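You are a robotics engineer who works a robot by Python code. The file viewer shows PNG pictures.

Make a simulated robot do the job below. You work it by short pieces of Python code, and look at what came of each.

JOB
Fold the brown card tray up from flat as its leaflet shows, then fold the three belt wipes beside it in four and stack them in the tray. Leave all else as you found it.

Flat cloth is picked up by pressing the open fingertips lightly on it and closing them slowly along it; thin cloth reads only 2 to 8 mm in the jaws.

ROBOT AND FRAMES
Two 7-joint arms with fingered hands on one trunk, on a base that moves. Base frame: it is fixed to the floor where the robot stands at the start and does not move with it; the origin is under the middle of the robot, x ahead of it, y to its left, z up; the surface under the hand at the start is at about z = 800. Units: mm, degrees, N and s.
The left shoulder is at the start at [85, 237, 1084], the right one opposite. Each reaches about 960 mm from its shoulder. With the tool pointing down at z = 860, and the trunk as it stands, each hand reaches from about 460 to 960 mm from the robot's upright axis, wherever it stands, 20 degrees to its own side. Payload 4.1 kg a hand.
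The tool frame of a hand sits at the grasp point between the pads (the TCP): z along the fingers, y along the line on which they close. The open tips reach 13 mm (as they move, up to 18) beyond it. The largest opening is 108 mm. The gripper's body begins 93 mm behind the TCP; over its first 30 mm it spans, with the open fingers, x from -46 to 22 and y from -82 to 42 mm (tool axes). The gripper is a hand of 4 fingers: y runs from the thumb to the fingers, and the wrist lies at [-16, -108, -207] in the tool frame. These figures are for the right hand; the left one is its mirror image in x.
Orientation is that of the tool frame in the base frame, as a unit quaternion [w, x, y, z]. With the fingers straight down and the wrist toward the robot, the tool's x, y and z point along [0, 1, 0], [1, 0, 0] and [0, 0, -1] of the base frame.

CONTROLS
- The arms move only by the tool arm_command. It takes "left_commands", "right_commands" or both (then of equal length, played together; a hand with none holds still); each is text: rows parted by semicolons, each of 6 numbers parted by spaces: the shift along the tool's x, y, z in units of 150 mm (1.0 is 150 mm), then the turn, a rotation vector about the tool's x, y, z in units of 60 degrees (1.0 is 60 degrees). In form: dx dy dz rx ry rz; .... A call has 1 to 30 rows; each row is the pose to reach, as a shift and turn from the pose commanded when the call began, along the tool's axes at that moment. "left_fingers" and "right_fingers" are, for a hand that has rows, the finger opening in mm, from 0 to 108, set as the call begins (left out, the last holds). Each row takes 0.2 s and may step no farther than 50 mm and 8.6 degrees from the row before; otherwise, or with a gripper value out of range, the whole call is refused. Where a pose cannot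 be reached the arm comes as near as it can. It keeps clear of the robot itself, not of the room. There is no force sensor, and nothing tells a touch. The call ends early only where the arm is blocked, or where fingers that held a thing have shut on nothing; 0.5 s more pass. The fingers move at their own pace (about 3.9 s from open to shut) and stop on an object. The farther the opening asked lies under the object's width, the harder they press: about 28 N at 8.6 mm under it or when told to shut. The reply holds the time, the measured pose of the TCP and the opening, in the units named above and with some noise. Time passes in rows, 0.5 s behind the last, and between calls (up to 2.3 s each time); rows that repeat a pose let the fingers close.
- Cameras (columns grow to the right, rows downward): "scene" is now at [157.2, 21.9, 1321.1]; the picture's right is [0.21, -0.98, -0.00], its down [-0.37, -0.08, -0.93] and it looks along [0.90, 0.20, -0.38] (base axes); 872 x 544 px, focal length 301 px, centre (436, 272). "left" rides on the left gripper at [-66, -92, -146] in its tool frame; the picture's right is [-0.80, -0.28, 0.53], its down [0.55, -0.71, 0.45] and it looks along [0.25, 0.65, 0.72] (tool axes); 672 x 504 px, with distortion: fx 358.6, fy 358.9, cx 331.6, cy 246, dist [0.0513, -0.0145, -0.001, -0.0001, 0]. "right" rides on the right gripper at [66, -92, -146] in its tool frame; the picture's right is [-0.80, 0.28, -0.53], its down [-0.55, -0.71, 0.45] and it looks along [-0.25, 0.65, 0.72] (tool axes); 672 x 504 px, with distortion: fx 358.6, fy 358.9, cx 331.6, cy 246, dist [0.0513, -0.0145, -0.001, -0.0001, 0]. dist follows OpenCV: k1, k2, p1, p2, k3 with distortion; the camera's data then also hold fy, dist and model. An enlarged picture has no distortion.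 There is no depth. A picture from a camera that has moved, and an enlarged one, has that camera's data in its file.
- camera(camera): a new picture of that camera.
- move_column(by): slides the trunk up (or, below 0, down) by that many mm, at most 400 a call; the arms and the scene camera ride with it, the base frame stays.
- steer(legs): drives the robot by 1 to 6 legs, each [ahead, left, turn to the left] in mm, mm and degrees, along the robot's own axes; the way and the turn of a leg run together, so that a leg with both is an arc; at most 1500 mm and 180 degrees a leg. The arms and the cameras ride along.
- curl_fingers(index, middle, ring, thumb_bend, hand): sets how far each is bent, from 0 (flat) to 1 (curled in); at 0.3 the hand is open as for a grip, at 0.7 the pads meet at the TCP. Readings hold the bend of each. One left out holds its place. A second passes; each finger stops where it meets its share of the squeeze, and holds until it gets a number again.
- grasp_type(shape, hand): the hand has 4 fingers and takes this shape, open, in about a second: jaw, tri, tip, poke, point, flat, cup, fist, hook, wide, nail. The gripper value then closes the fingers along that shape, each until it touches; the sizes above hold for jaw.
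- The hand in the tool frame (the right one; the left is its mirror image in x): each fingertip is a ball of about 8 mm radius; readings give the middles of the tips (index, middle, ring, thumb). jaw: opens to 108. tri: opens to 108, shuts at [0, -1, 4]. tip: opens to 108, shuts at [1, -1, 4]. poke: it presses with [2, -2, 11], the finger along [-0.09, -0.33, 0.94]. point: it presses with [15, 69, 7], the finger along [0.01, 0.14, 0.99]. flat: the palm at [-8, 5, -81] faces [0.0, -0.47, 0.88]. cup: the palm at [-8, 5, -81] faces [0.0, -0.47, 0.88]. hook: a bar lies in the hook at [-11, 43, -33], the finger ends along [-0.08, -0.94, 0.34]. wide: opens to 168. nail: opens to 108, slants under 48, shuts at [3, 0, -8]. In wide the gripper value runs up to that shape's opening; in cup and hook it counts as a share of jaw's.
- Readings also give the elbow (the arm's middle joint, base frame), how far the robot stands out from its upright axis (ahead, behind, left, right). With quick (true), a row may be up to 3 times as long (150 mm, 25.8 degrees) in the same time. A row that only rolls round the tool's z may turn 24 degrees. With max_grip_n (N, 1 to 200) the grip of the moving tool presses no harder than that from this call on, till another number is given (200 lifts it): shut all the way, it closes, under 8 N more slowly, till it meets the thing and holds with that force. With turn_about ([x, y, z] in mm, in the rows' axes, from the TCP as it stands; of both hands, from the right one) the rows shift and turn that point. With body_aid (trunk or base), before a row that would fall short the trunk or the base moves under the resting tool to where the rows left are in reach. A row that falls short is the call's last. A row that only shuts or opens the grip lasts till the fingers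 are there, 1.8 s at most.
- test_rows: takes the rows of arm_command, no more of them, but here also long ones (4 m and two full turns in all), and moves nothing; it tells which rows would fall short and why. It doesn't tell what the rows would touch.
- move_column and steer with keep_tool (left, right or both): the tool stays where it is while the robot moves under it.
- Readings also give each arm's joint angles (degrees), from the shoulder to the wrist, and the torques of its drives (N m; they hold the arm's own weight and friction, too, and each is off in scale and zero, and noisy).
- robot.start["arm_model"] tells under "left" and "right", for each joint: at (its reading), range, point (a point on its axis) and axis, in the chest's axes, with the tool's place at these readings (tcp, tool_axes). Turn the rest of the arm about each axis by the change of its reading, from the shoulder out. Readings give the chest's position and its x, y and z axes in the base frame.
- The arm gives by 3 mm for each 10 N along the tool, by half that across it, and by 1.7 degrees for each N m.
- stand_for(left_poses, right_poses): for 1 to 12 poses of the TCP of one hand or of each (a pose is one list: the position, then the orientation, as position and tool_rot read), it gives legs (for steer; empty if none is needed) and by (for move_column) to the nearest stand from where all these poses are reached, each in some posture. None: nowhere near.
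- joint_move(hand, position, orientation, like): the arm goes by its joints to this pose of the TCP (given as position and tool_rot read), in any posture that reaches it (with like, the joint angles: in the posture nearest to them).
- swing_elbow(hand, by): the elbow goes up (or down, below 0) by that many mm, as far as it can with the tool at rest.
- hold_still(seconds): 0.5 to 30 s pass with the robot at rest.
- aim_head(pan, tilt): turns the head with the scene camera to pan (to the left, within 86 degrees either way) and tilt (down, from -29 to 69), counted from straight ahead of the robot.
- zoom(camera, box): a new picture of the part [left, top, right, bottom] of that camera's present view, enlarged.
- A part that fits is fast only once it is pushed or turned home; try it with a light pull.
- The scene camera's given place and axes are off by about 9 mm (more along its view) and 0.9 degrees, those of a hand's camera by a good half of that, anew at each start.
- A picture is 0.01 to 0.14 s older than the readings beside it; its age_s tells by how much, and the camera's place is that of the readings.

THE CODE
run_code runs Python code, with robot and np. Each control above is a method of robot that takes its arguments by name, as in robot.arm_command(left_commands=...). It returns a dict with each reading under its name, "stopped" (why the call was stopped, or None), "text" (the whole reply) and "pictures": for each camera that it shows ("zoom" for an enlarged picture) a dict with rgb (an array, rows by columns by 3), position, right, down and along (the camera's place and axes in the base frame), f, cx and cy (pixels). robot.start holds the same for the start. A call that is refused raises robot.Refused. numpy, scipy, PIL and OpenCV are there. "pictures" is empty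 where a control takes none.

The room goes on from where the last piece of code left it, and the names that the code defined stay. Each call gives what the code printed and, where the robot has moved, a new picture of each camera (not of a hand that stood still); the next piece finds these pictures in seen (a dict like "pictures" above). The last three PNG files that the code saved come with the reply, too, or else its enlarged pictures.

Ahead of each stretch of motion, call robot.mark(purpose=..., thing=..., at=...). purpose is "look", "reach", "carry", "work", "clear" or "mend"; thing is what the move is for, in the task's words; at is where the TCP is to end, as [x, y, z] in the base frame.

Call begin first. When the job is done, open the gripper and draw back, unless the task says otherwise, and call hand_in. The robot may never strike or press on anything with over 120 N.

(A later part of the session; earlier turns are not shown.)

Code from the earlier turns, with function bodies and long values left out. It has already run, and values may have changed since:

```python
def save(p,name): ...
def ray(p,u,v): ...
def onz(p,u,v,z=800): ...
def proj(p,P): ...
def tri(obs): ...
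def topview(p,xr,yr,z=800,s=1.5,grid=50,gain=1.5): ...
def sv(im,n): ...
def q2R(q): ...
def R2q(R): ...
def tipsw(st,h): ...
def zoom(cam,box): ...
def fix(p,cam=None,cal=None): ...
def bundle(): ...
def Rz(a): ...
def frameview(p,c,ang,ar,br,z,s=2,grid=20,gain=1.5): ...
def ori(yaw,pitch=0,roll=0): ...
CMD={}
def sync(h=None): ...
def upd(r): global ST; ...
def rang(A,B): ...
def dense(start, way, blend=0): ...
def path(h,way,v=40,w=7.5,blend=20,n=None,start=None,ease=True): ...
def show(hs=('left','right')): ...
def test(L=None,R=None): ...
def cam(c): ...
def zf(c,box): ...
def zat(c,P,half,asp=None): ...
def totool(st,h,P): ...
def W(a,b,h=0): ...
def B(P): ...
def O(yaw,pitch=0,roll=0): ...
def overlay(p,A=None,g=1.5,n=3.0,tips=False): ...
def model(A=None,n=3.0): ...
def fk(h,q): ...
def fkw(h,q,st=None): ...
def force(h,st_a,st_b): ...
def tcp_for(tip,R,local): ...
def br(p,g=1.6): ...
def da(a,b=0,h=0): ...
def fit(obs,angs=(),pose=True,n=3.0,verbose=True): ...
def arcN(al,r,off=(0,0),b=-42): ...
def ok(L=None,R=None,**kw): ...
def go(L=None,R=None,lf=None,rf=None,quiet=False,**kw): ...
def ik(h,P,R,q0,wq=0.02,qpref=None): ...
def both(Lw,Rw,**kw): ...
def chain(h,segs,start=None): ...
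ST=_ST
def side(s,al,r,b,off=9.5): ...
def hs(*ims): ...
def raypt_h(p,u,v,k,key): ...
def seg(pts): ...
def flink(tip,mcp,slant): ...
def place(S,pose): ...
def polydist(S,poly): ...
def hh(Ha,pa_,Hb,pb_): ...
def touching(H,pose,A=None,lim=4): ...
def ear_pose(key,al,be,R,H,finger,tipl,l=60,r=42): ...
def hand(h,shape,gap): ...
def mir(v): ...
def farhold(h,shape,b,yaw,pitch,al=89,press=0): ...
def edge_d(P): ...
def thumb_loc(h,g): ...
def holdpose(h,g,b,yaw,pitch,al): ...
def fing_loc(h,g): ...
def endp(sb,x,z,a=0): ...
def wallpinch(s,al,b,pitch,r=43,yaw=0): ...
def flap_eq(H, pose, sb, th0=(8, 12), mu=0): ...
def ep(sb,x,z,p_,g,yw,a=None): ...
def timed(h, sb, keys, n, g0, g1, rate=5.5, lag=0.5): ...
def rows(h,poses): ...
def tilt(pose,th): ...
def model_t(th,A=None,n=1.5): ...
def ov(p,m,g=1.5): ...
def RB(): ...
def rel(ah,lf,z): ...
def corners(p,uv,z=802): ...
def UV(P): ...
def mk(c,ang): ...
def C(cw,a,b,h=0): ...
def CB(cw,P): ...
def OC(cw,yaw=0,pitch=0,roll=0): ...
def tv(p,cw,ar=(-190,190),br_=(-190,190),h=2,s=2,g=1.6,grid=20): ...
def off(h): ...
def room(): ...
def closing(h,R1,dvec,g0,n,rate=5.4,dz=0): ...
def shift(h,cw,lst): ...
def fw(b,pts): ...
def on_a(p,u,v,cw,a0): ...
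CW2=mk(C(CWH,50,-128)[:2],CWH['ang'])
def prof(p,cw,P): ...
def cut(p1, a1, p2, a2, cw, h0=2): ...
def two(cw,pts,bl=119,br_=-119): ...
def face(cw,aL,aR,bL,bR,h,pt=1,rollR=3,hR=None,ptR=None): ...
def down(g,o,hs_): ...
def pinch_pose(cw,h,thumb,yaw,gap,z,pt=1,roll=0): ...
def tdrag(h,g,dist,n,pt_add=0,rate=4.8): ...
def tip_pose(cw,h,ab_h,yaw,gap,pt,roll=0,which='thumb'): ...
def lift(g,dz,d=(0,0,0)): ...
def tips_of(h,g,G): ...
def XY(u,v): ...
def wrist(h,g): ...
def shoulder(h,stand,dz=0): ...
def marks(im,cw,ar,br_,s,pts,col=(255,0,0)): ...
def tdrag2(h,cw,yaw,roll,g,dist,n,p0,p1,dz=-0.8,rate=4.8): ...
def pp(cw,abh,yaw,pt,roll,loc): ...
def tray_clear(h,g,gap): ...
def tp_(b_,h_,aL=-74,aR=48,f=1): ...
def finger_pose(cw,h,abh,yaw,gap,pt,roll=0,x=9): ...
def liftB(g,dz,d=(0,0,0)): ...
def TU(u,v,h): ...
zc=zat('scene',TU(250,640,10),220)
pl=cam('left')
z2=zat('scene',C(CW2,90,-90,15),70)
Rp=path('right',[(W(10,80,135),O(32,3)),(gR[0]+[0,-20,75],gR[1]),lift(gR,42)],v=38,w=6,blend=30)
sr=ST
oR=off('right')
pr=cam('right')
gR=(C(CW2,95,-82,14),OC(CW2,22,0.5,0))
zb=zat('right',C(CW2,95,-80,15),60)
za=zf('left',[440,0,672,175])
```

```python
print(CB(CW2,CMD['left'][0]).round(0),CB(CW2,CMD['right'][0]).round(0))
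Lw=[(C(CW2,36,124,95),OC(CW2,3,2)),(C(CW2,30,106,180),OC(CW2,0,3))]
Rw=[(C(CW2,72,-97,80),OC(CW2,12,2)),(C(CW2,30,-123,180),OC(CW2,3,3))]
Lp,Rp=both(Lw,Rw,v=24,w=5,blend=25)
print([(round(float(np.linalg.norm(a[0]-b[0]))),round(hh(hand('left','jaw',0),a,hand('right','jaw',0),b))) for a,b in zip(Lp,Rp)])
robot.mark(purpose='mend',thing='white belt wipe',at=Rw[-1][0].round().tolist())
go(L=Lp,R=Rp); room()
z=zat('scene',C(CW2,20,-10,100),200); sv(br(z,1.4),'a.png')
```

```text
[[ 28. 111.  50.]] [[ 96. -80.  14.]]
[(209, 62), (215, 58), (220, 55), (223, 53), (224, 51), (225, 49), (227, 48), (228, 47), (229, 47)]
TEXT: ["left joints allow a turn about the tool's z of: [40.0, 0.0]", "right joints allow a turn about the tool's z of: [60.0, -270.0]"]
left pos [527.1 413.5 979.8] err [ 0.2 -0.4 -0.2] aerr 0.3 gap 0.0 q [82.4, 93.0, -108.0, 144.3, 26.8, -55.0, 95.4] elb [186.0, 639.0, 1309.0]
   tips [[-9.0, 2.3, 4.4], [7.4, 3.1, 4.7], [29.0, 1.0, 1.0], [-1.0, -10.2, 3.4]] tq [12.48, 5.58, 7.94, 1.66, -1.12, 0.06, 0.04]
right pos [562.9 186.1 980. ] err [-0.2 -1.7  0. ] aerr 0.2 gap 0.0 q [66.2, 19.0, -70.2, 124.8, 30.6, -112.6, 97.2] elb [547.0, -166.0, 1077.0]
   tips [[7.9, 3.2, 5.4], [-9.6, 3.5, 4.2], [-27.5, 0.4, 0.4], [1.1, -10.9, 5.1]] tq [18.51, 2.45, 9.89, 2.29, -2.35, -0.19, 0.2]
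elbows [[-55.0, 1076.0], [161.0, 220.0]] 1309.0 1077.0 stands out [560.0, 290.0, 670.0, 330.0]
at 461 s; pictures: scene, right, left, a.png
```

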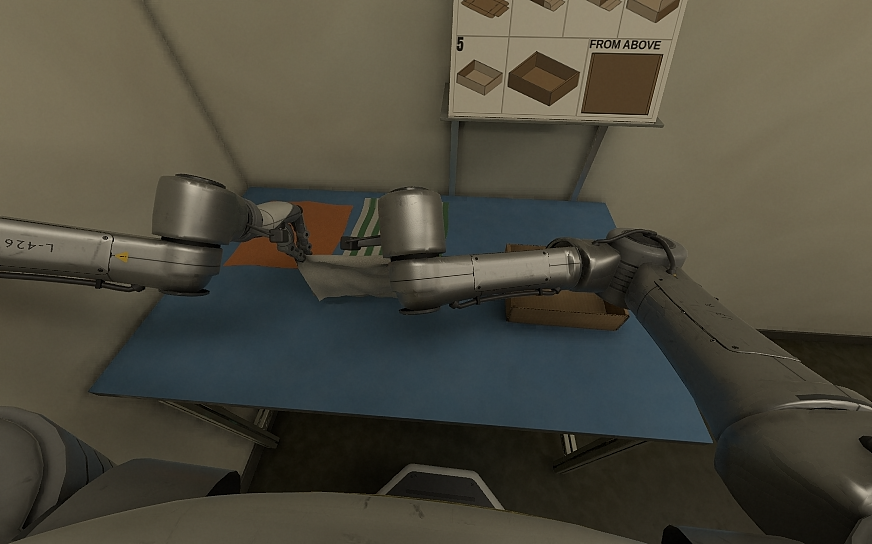

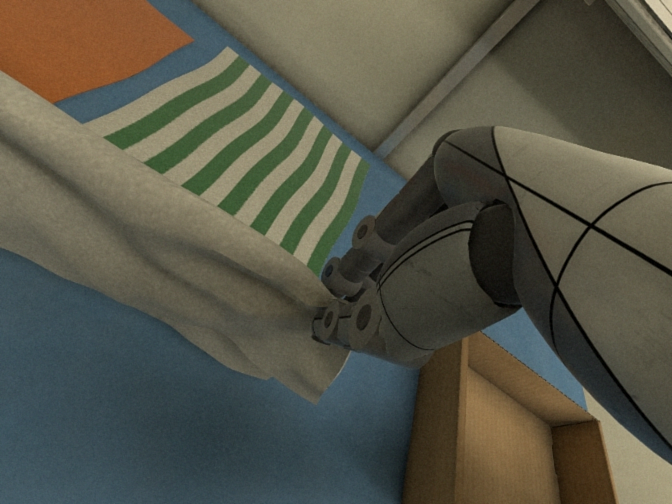

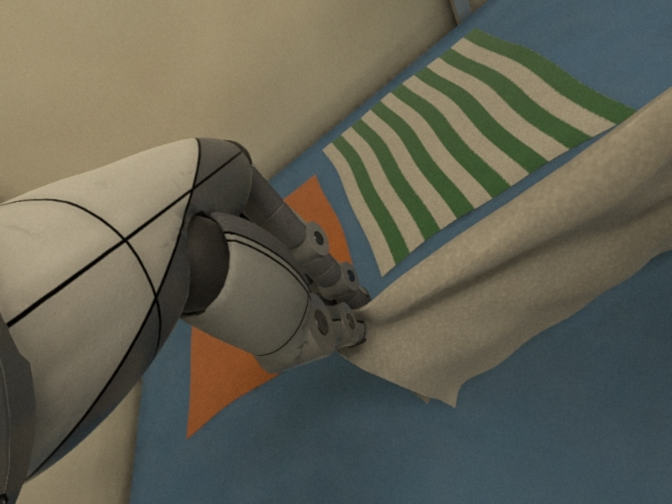

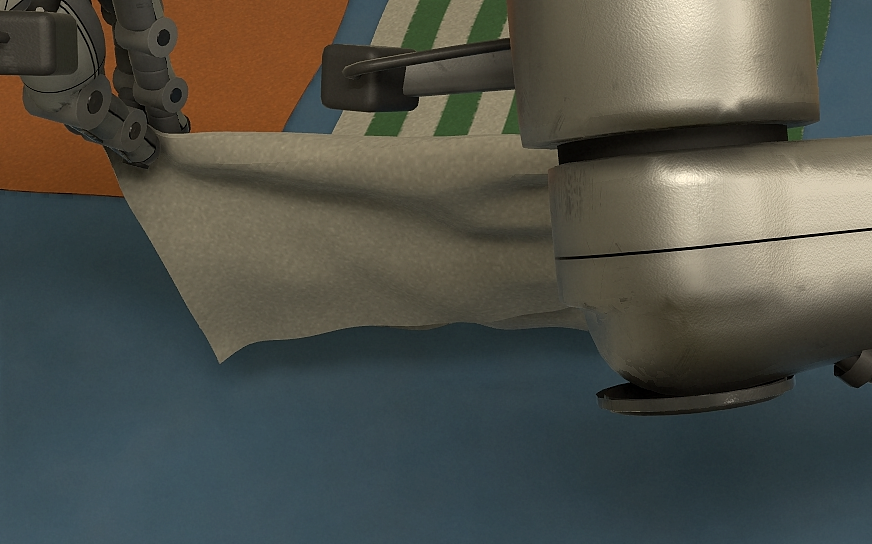

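```python
tasks={'white':((C(CW2,12,-10,11),OC(CW2,-90)),(C(CW2,125,-10,11),OC(CW2,90))),'tray1':tp_(-45,20),'lay':((C(CW2,110,104,17),OC(CW2,0,2)),(C(CW2,110,-124,17),OC(CW2,0,2)))}
for stand in [(-362,490,9),(-362,470,9),(-362,450,9)]:
    print(stand,{k:[int(np.linalg.norm(wrist(h,g)-shoulder(h,stand))) for h,g in zip(('left','right'),v)] for k,v in tasks.items()})
pl=cam('left'); X,e=tri([(z,220,363),(pl,455,407)]); print(CB(CW2,X).round(0),e)
```

```text
(-362, 490, 9) {'white': [546, 726], 'tray1': [699, 691], 'lay': [518, 595]}
(-362, 470, 9) {'white': [548, 735], 'tray1': [688, 687], 'lay': [521, 605]}
(-362, 450, 9) {'white': [551, 745], 'tray1': [677, 683], 'lay': [526, 616]}
[[  5. 105.  36.]] [2.6, 2.6]
at 463 s; pictures: none, as the robot has not moved
```

```python
robot.mark(purpose='carry',thing='white belt wipe',at=C(CW2,-50,-143,180).round().tolist())
r=upd(robot.steer(legs=[[-80,-14,0]])); sync(); print(UV(RB()[0]),CB(CW2,CMD['left'][0]).round(0),CB(CW2,CMD['right'][0]).round(0))
pts=[(-44,157,3,75),(28,98,3,66),(92,30,2,62),(110,18,2,62)]
Lw=[(C(CW2,a_,b_,h),OC(CW2,0,p_)) for a_,h,p_,b_ in pts]; Rw=[(C(CW2,a_,b_-229,h),OC(CW2,2,p_)) for a_,h,p_,b_ in pts]
Lp,Rp=both(Lw,Rw,v=20,w=5,blend=18)
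robot.mark(purpose='work',thing='white belt wipe',at=Rw[-1][0].round().tolist())
go(L=Lp,R=Rp); room()
z=zat('scene',C(CW2,50,-54,0),190); sv(br(z,1.4),'a.png'); sv(tv(z,CW2,(-60,160),(-230,130),h=3,s=3,g=1.3),'b.png')
```

```text
[[-363.  479.]] [[-49.  92. 179.]] [[ -49. -139.  179.]]
TEXT: ["left joints allow a turn about the tool's z of: [360.0, -120.0]", "right joints allow a turn about the tool's z of: [70.0, -60.0]"]
left pos [612.6 382.2 819. ] err [-0.2 -0.9  1. ] aerr 0.4 gap 0.0 q [71.2, 63.8, -106.9, 105.6, 22.0, -43.1, 100.3] elb [265.0, 558.0, 1203.0]
   tips [[-9.0, 2.3, 4.4], [7.4, 3.1, 4.7], [29.0, 1.0, 1.0], [-1.0, -10.2, 3.4]] tq [18.93, 9.31, 8.46, 0.52, -0.82, -0.36, -0.01]
right pos [648.7 156.2 819.4] err [-0.3 -0.8  1.4] aerr 0.3 gap 0.0 q [63.6, 21.7, -81.8, 90.6, 25.2, -75.1, 89.8] elb [464.0, -215.0, 1061.0]
   tips [[8.8, 3.1, 5.3], [-9.2, 3.9, 5.1], [-27.5, 0.4, 0.4], [0.8, -9.8, 3.1]] tq [21.18, 4.66, 10.13, 2.27, -2.5, -0.05, 0.29]
elbows [[9.0, 982.0], [70.0, 187.0]] 1203.0 1061.0 stands out [720.0, 290.0, 600.0, 350.0]
at 468 s; pictures: scene, right, left, a.png, b.png
```

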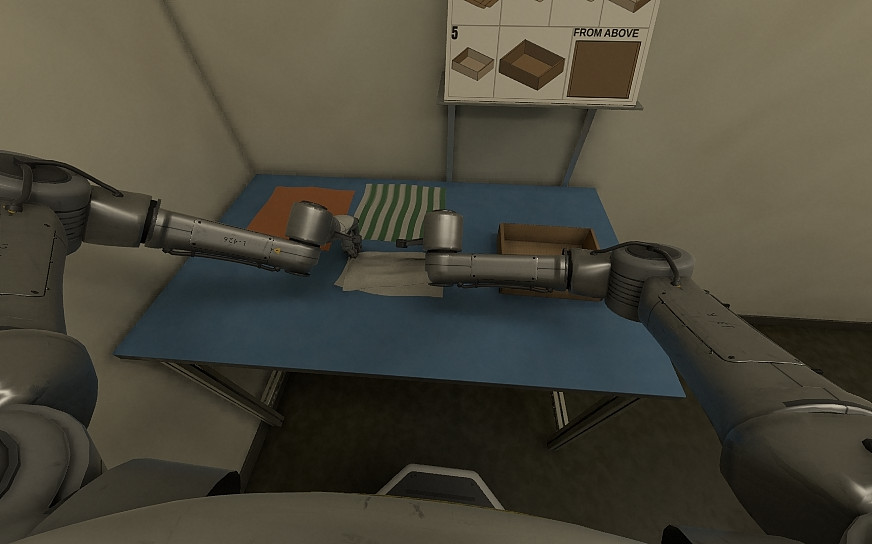

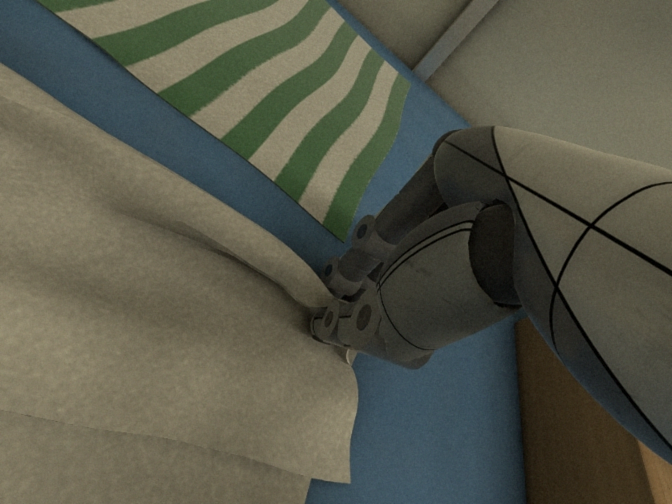

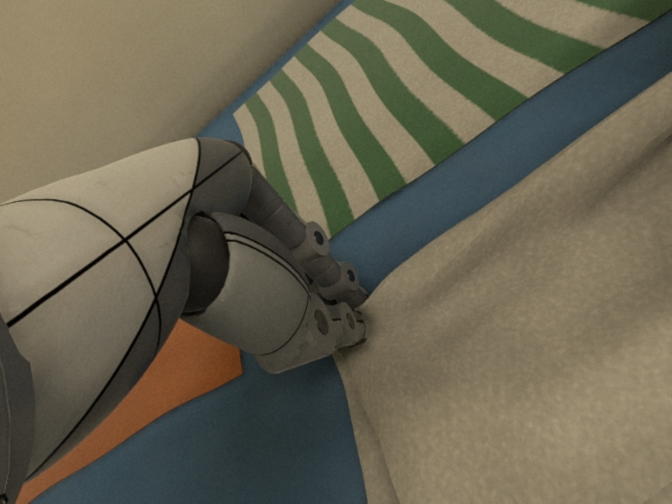

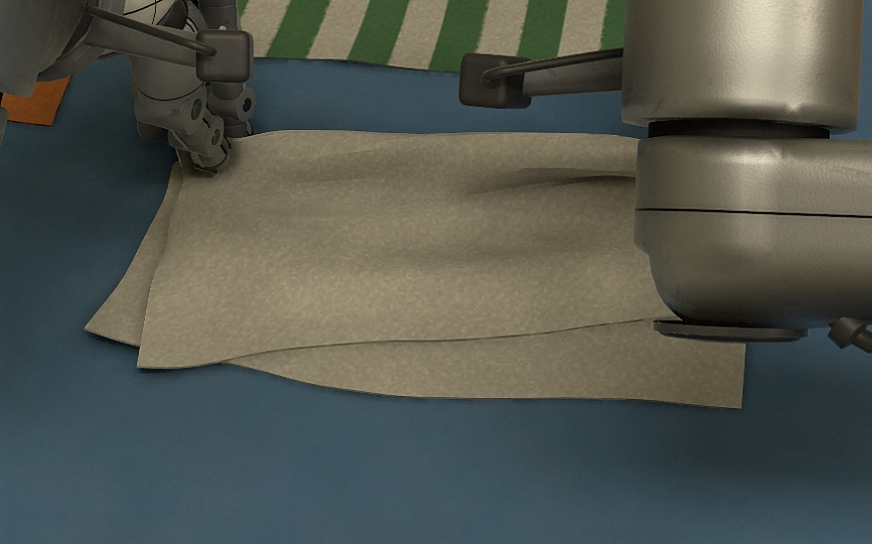

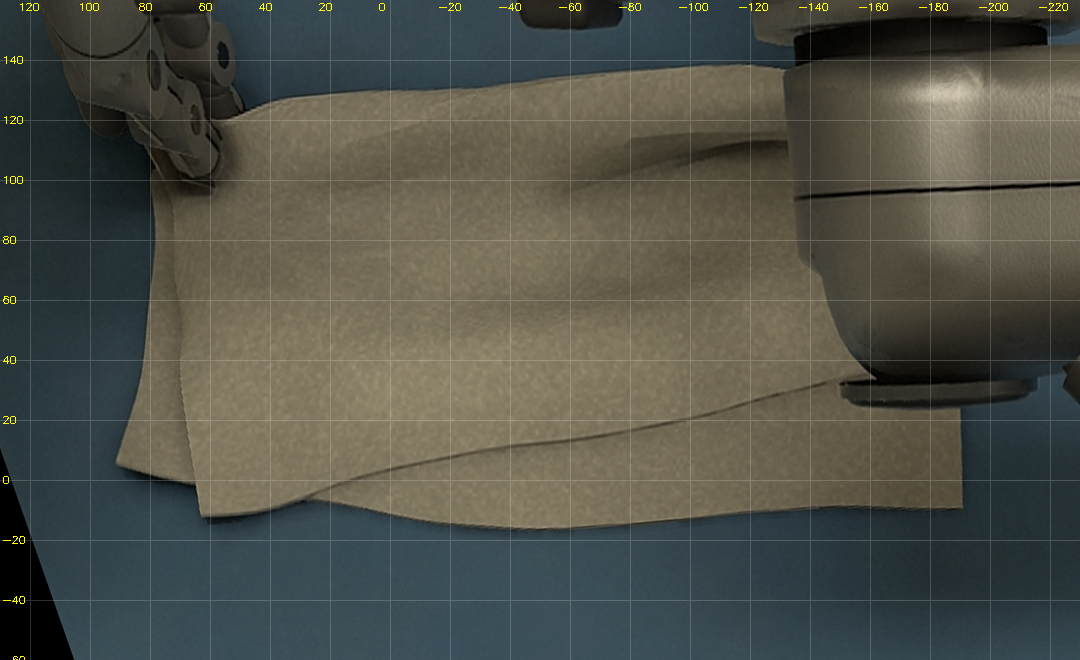

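```python
rel_=[(0,0,0),(2,0,0),(4,0,0),(7,0,1),(9,0,4),(9,0,10),(5,0,19),(-5,0,27),(-18,0,32),(-32,0,33),(-42,0,32)]
Lp=shift('left',CW2,[(a_,b_-max(0,h-19)*0.5,h) for a_,b_,h in rel_]); Rp=shift('right',CW2,[(a_*0.5,b_-max(0,h-19)*1.0,h*1.15) for a_,b_,h in rel_])
robot.mark(purpose='clear',thing='white belt wipe',at=Rp[-1][0].round().tolist())
go(L=Lp,R=Rp,lf=60,rf=60,max_grip_n=200)
z=zat('scene',C(CW2,50,-54,0),190); pl=cam('left'); pr=cam('right')
sv(hs(tv(pl,CW2,(-40,170),(-220,110),h=3,s=2.2,g=1.3),tv(pr,CW2,(-40,170),(-220,110),h=3,s=2.2,g=1.3)),'b.png')
sv(tv(z,CW2,(-60,160),(-230,130),h=3,s=3,g=1.3),'a.png')
```

```text
TEXT: ["left joints allow a turn about the tool's z of: [360.0, -100.0]", "right joints allow a turn about the tool's z of: [110.0, -70.0]"]
left pos [571.4 369.8 851.1] err [-1.  -0.2  1.1] aerr 0.4 gap 59.8 q [73.2, 69.1, -107.4, 116.8, 20.8, -48.8, 102.0] elb [242.0, 574.0, 1226.0]
   tips [[-8.1, 37.3, 6.4], [10.4, 38.1, 4.9], [28.1, 38.3, -0.2], [4.2, -39.0, 2.4]] tq [18.81, 8.92, 8.63, 2.28, -1.06, -0.05, 0.09]
right pos [629.5 141.5 855.7] err [-0.9  0.7  0.9] aerr 0.5 gap 58.7 q [64.7, 25.4, -80.0, 99.8, 26.8, -80.9, 90.8] elb [471.0, -236.0, 1075.0]
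   tips [[7.9, 36.9, 3.6], [-10.6, 38.0, 3.1], [-28.1, 38.1, 1.3], [-3.8, -37.4, 3.4]] tq [21.17, 3.84, 10.76, 2.43, -2.6, -0.07, 0.29]
at 472 s; pictures: scene, right, left, b.png, a.png
```

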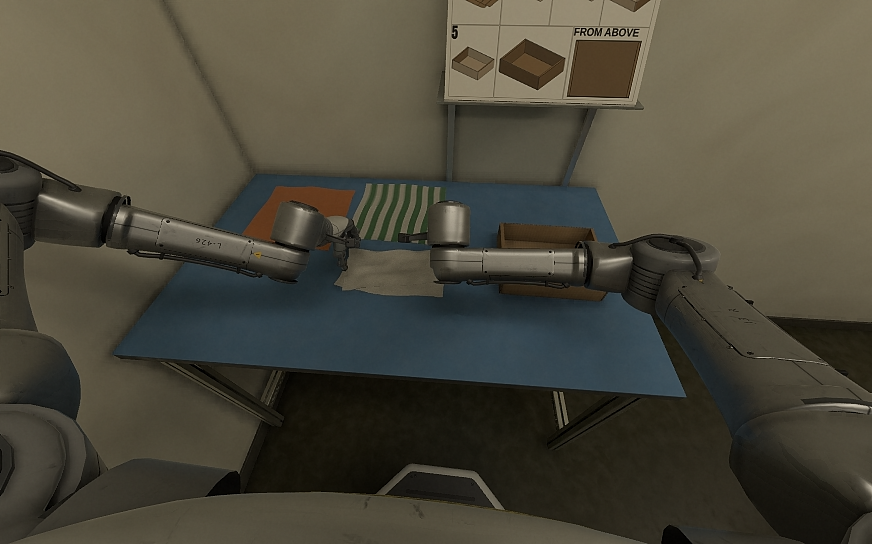

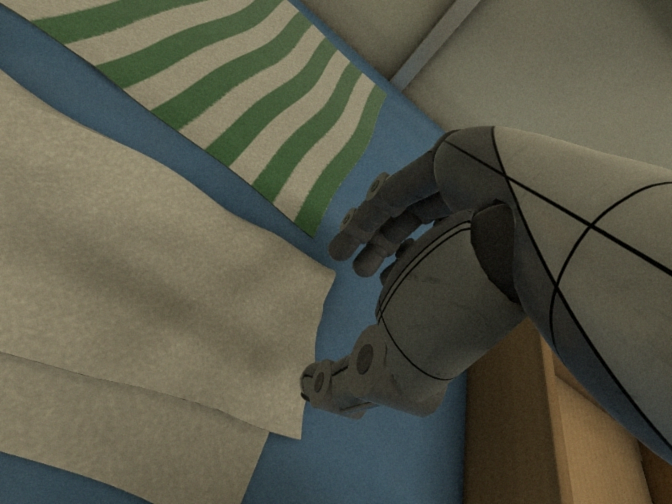

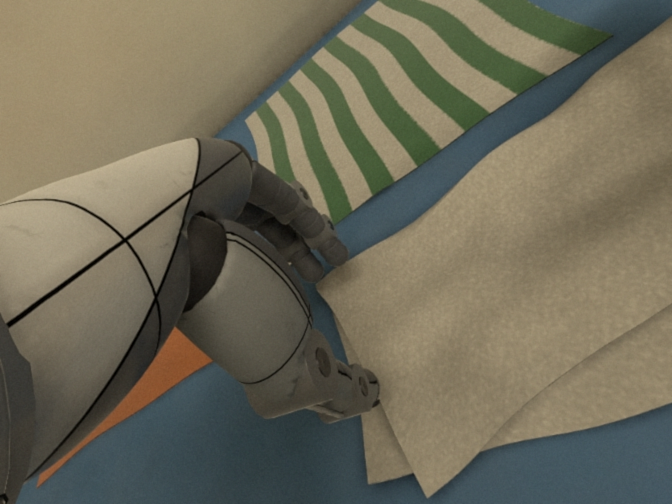

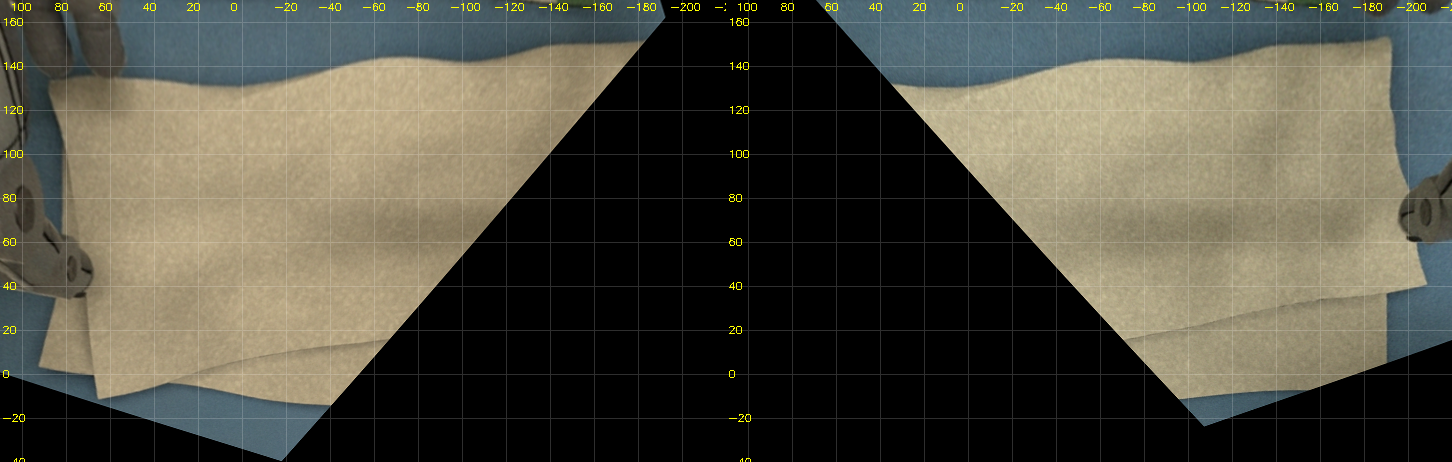

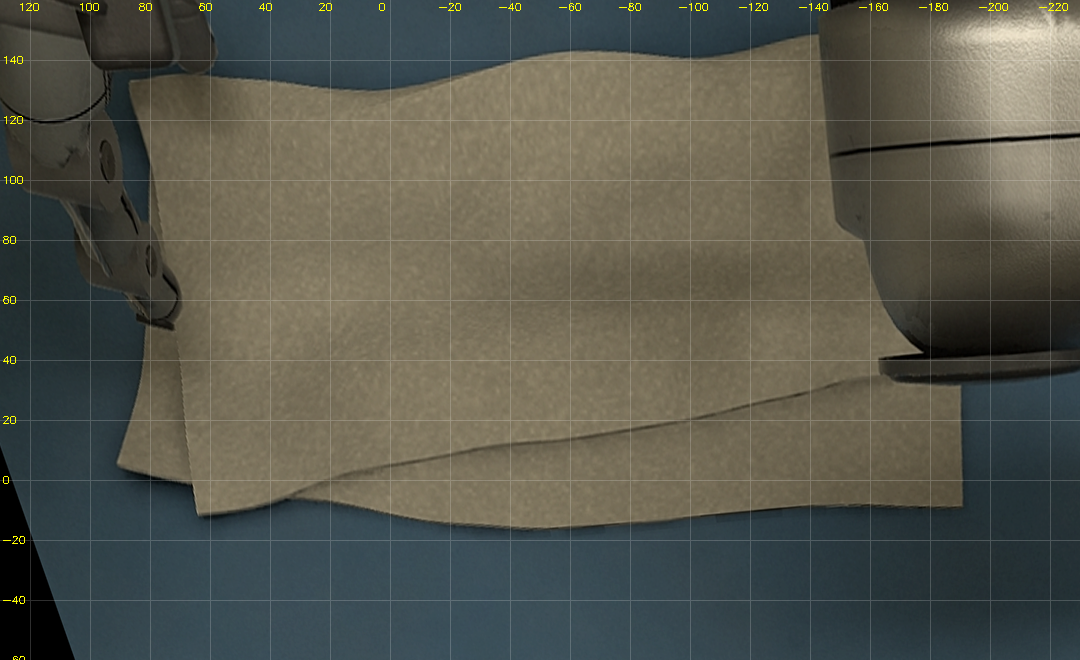

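```python
oL=off('left')*[1,1,0]; oR=off('right')*[1,1,0]; sl=sr=ST
gL0=tip_pose(CW2,'left',(20,48,9.0),4,60,0.8); gR0=tip_pose(CW2,'right',(58,-186,8.8),4,60,14)
gL1=(gL0[0]+Rz(CW2['ang'])@np.array([16,9,0.]),OC(CW2,-8,0.8)); gR1=lift(gR0,0,(-37,15,0))
Lp,Rp=both([lift(gL0,24),lift(gL0,11)],[lift(gR0,22),lift(gR0,11)],v=13,w=5,blend=10)
L2,R2=both([gL1],[gR1],v=6,w=2,) if False else (path('left',[gL1],v=6,w=2,n=8,start=gL0),path('right',[gR1],v=6,w=2,n=8,start=gR0))
print([round(hh(hand('left','jaw',60),a,hand('right','jaw',60),b)) for a,b in zip(Lp+L2,Rp+R2)])
robot.mark(purpose='mend',thing='white belt wipe',at=gR1[0].round().tolist())
go(L=Lp+[lift(gL0,4),lift(gL0,1),gL0],R=Rp+[lift(gR0,4),lift(gR0,1),gR0],quiet=True)
for h in ('left','right'): print(force(h,sl,ST),off(h).round(1),CB(CW2,tipsw(ST,h)).round(1).tolist())
go(L=L2,R=R2,quiet=True)
z=zat('scene',C(CW2,50,-54,0),190); pl=cam('left'); pr=cam('right')
sv(hs(tv(pl,CW2,(-40,170),(-220,110),h=3,s=2.2,g=1.3),tv(pr,CW2,(-40,170),(-220,110),h=3,s=2.2,g=1.3)),'b.png')
sv(tv(z,CW2,(-60,160),(-230,130),h=3,s=3,g=1.3),'a.png')
```

```text
[50, 45, 42, 43, 44, 45, 48, 51, 54, 58, 62, 66, 68]
TEXT: ["left joints allow a turn about the tool's z of: [360.0, -100.0]", "right joints allow a turn about the tool's z of: [60.0, -240.0]"]
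[-1.   0.2  4. ] [-0.6 -0.7  2.6] [[95.7, 40.0, 9.7], [94.5, 59.3, 10.2], [93.5, 77.0, 15.3], [19.0, 48.6, 10.8]]
[2.7 1.8 4.4] [-1.2  0.3  3.4] [[128.5, -168.9, 29.0], [130.8, -187.3, 29.8], [131.7, -204.7, 31.6], [57.3, -185.7, 11.5]]
TEXT: ["left joints allow a turn about the tool's z of: [360.0, -120.0]", "right joints allow a turn about the tool's z of: [60.0, -220.0]"]
at 477 s; pictures: scene, right, left, b.png, a.png
```

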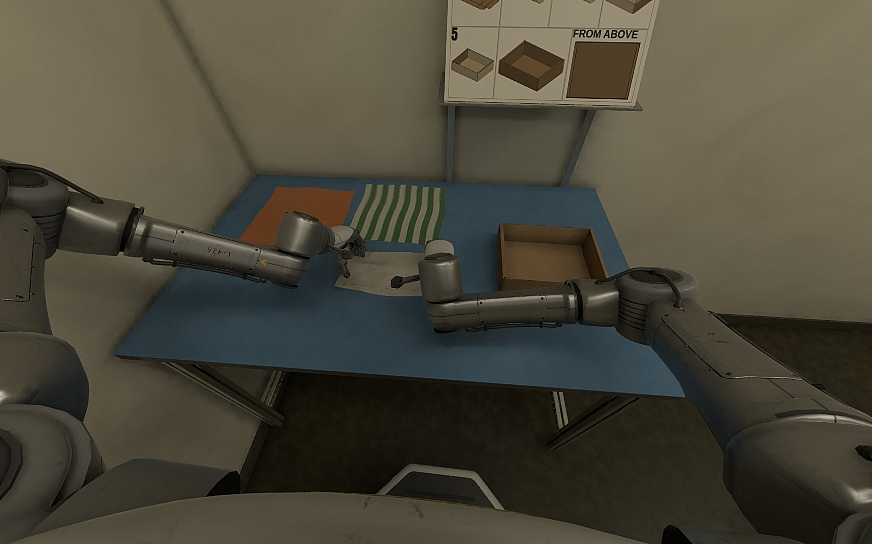

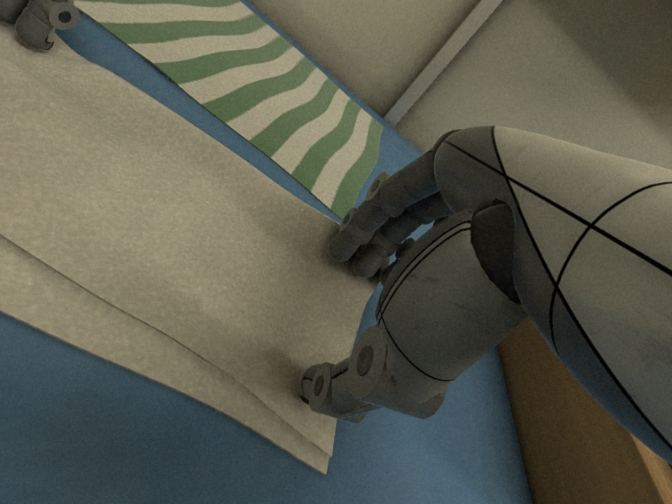

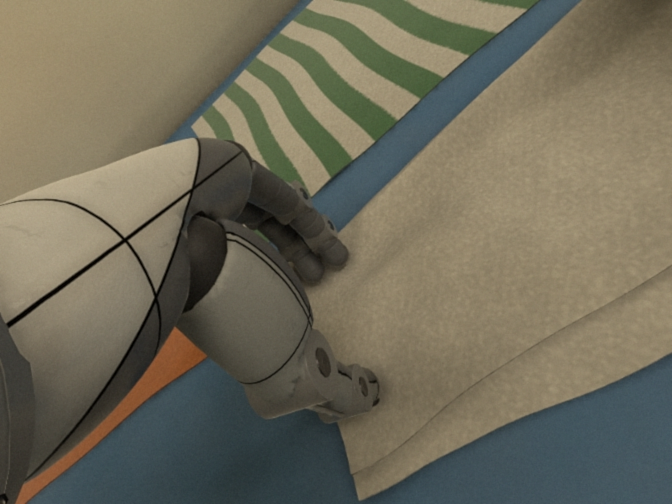

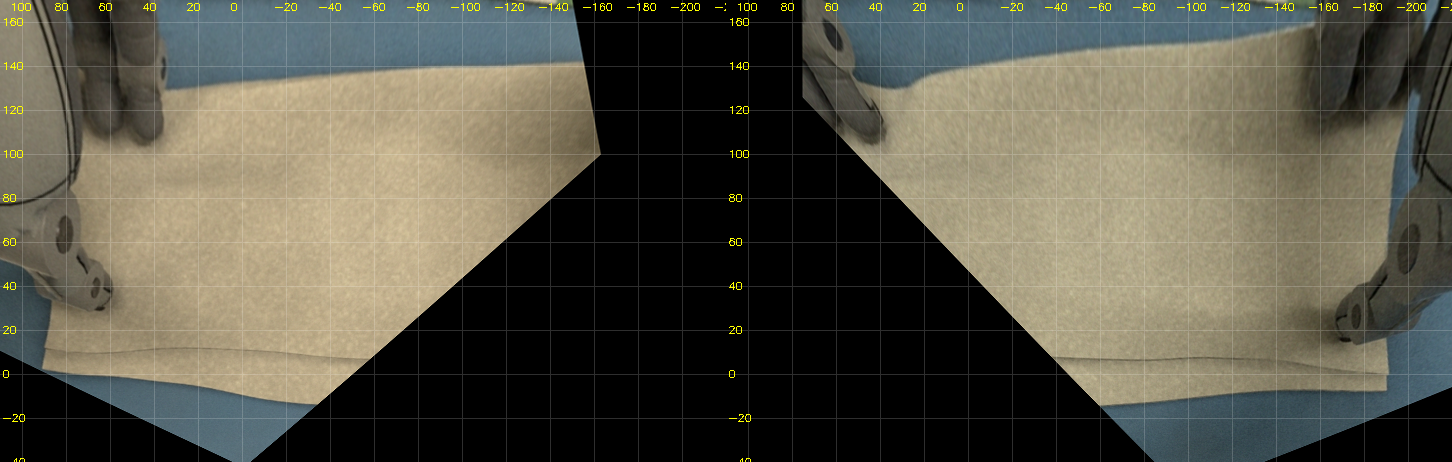

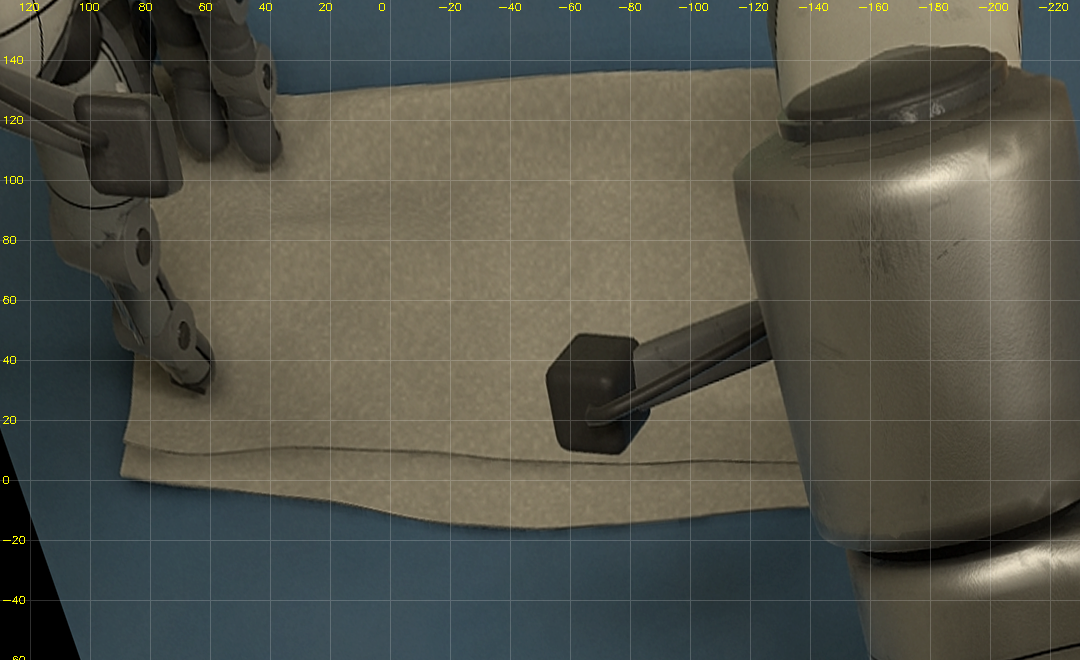

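```python
G=100
gL=(C(CW2,6.5,-50,11.1),OC(CW2,-84,2.1,3.5)); gR=(C(CW2,113,-50,11.8),OC(CW2,93,1.65,1.5))
print(CB(CW2,tips_of('left',gL,G)).round(1).tolist()); print(CB(CW2,tips_of('right',gR,G)).round(1).tolist())
Lw=[lift(CMD['left'],22),(C(CW2,30,20,62),OC(CW2,-55,2,3)),(C(CW2,6.5,-40,48),OC(CW2,-82,2.1,3.5)),lift(gL,22)]
Rw=[lift(CMD['right'],24),(C(CW2,100,-140,72),OC(CW2,58,6,2)),(C(CW2,113,-64,60),OC(CW2,90,2,2)),lift(gR,34)]
Lp,Rp=both(Lw,Rw,v=30,w=7.5,blend=16)
print(len(Lp),[round(hh(hand('left','jaw',G),a,hand('right','jaw',G),b)) for a,b in zip(Lp+[gL],Rp+[gR])],[min(tray_clear('right',b,G).values()) for b in Rp])
print(ok(Lp+[gL,lift(gL,0,(0,30,0)),lift(gL,160,(0,30,0))],Rp+[gR,lift(gR,0,(0,32,0)),lift(gR,160,(0,30,0))]))
```

```text
[[3.9, -108.4, 8.7], [22.7, -106.4, 9.8], [40.3, -104.4, 14.4], [7.4, 8.0, 6.9]]
[[100.9, 7.2, 9.7], [119.9, 8.2, 9.2], [137.9, 9.1, 12.2], [122.7, -107.2, 7.5]]
14 [67, 80, 98, 118, 101, 87, 77, 69, 51, 30, 34, 41, 51, 50, 49] [11, 23, 28, 33, 38, 42, 47, 52, 53, 52, 50, 48, 41, 32]
(True, ['every row is in reach'])
at 477 s; pictures: scene
```

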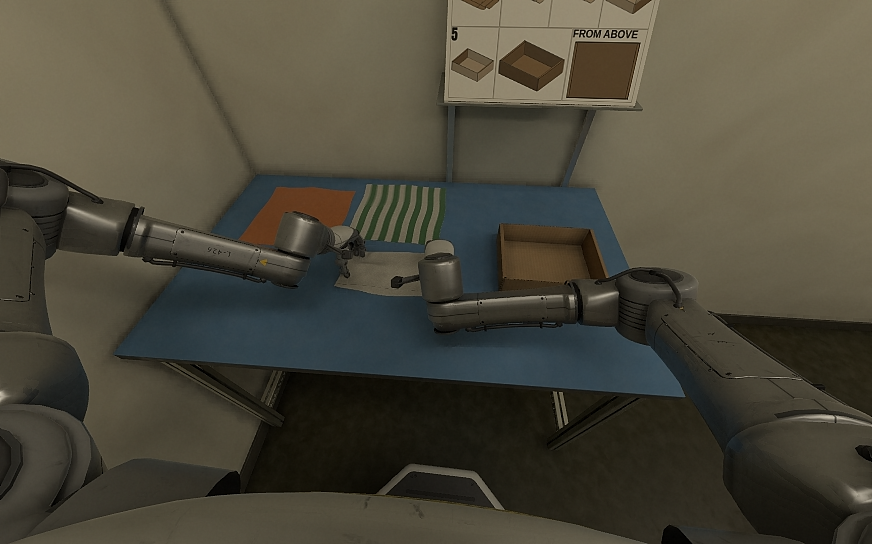

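```python
gL=(C(CW2,-0.5,-50,11.1),OC(CW2,-84,2.1,3.5))
Lw=[lift(CMD['left'],22),(C(CW2,26,20,62),OC(CW2,-55,2,3)),(C(CW2,-0.5,-40,48),OC(CW2,-82,2.1,3.5)),lift(gL,20)]
Lp,Rp=both(Lw,Rw,v=30,w=7.5,blend=16)
robot.mark(purpose='reach',thing='white belt wipe',at=gR[0].round().tolist())
go(L=Lp,R=Rp,lf=G,rf=G); room(); sl=sr=ST; oL=off('left'); oR=off('right')
pl=cam('left'); pr=cam('right'); z=zat('scene',C(CW2,60,-50,0),190)
tp=np.vstack([tips_of('left',gL,G),tips_of('right',gR,G)])
sv(hs(*[marks(tv(p,CW2,(-40,180),(-200,100),h=3,s=2.3,g=1.4),CW2,(-40,180),(-200,100),2.3,tp) for p in (pl,pr)]),'b.png')
sv(marks(tv(z,CW2,(-60,160),(-230,130),h=3,s=3,g=1.3),CW2,(-60,160),(-230,130),3,tp),'a.png')
```

```text
TEXT: ["left joints allow a turn about the tool's z of: [90.0, -160.0]", "right joints allow a turn about the tool's z of: [20.0, -10.0]"]
left pos [520.8 253.9 832.5] err [-0.6 -1.1  1.4] aerr 0.2 gap 100.3 q [88.8, 59.6, -130.7, 105.5, 9.6, 11.7, 55.9] elb [304.0, 523.0, 1275.0]
   tips [[-9.5, 58.0, 3.7], [9.9, 57.5, 3.9], [28.7, 57.6, 0.3], [6.6, -57.6, 3.0]] tq [19.82, 6.39, 7.45, 0.75, 0.17, 0.45, 0.11]
right pos [632.8 273.  846.1] err [-0.7  0.   0.3] aerr 0.1 gap 100.1 q [81.4, 9.3, -80.8, 53.4, 114.3, -48.8, -46.8] elb [474.0, -98.0, 1153.0]
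   tips [[8.3, 58.2, 4.4], [-10.6, 57.9, 3.2], [-27.8, 57.5, 1.0], [-6.4, -57.8, 2.3]] tq [24.85, 6.21, 8.92, 0.86, -0.88, 0.32, 0.24]
elbows [[41.0, 941.0], [101.0, 300.0]] 1275.0 1153.0 stands out [760.0, 290.0, 560.0, 310.0]
at 480 s; pictures: scene, right, left, b.png, a.png
```

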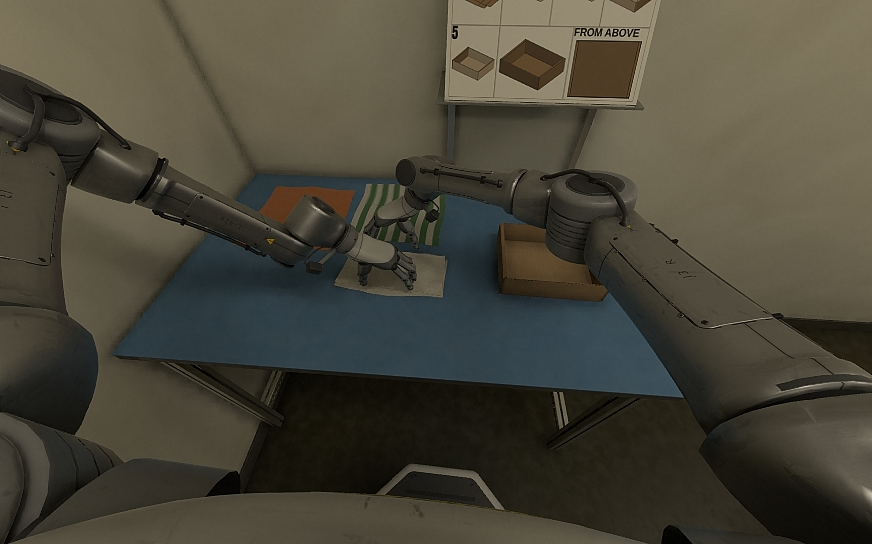

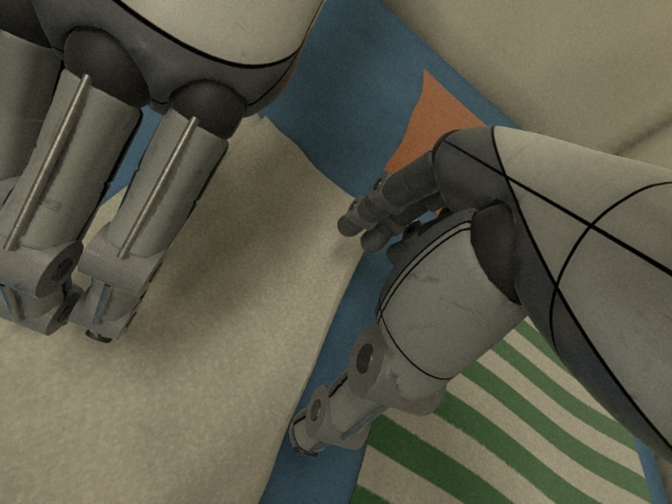

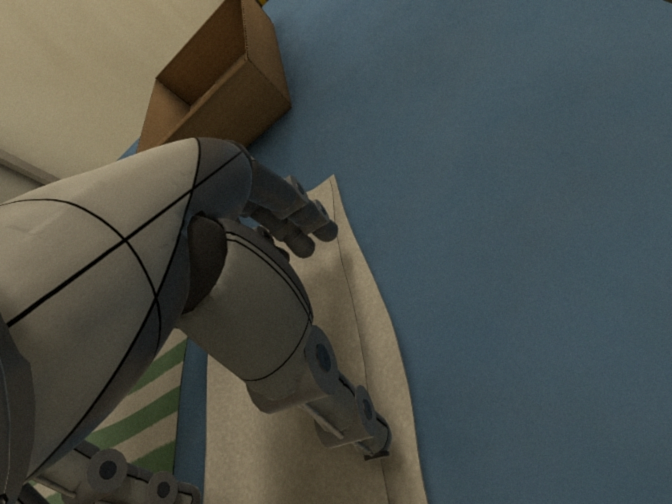

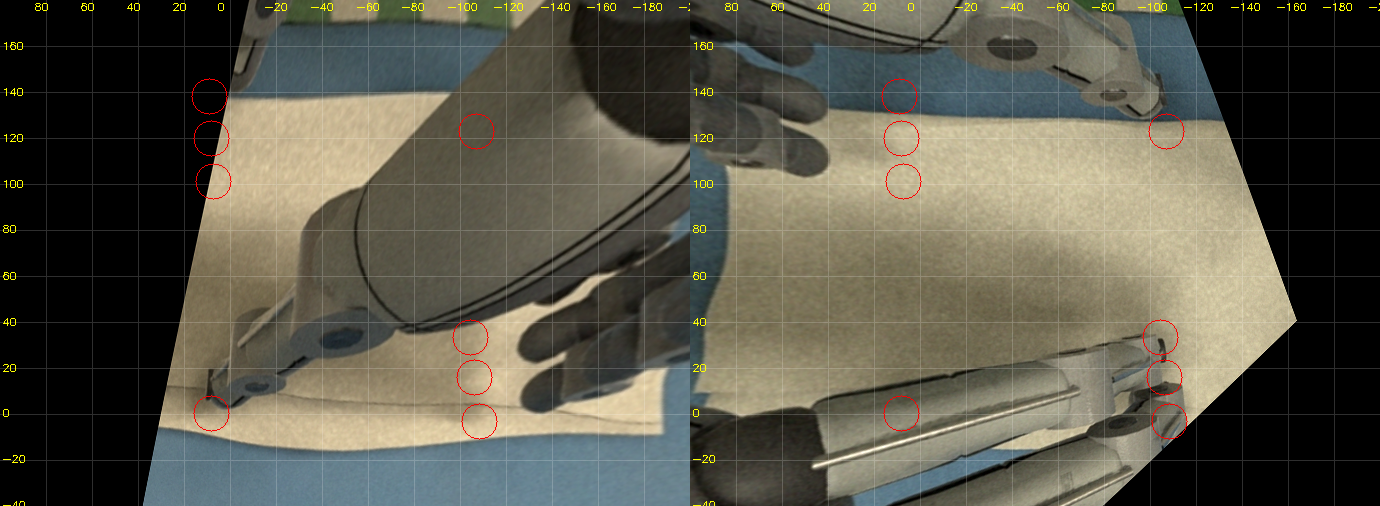

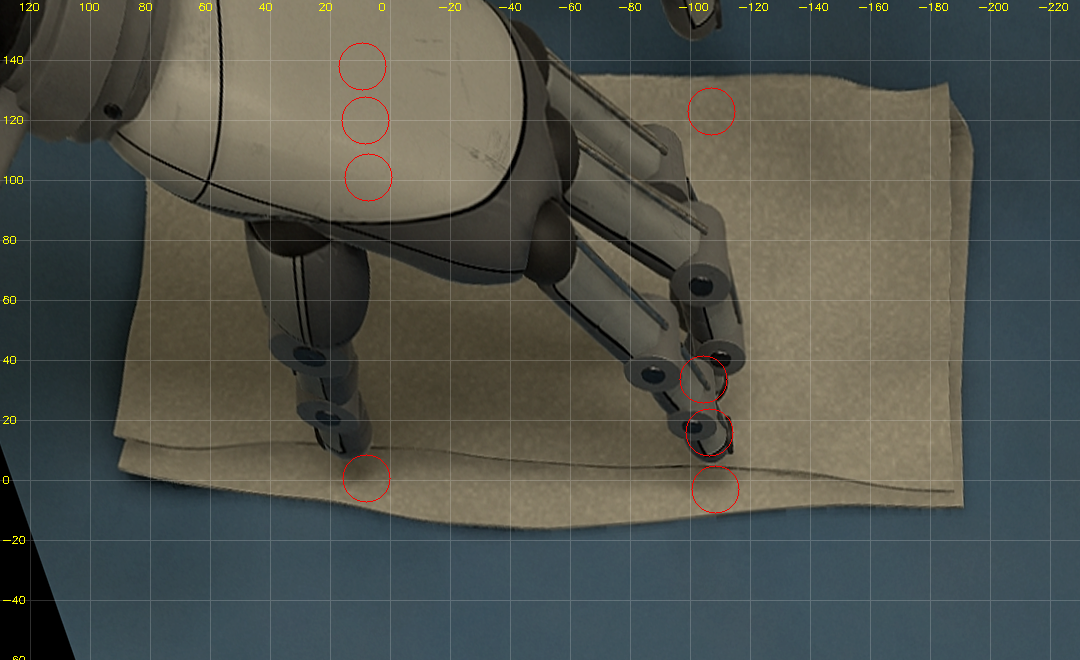

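```python
gL=(C(CW2,-1,-50,11.1),OC(CW2,-84.3,2.1,3.5)); gR=(C(CW2,112,-50,11.8),OC(CW2,90.5,1.65,1.5))
go(L=down(gL,oL,[27,21,16,12.8,11.1]),R=down(gR,oR,[35,25,17,13.6,11.8]),quiet=True)
for h in ('left','right'): print(force(h,sl,ST),off(h).round(1),CB(CW2,tipsw(ST,h)).round(1).tolist())
za=zat('left',C(CW2,0,-50,5),90); zb=zat('right',C(CW2,114,-50,5),90); zc=zat('scene',C(CW2,50,-50,10),150)
sv(hs(br(za,1.4),br(zb,1.4)),'a.png'); sv(br(zc,1.4),'b.png')
```

```text
TEXT: ["left joints allow a turn about the tool's z of: [90.0, -170.0]", "right joints allow a turn about the tool's z of: [10.0, -10.0]"]
[ 0.8 -1.6  2.8] [-0.5 -0.8  3. ] [[-4.6, -108.4, 10.2], [14.7, -106.0, 11.2], [33.1, -104.2, 16.0], [1.3, 8.2, 8.8]]
[-0.8 -1.1  3.6] [-0.4  0.8  1.8] [[103.7, 9.0, 10.4], [122.6, 8.7, 11.1], [139.9, 8.4, 12.8], [119.0, -107.0, 9.5]]
at 481 s; pictures: scene, right, left, a.png, b.png
```

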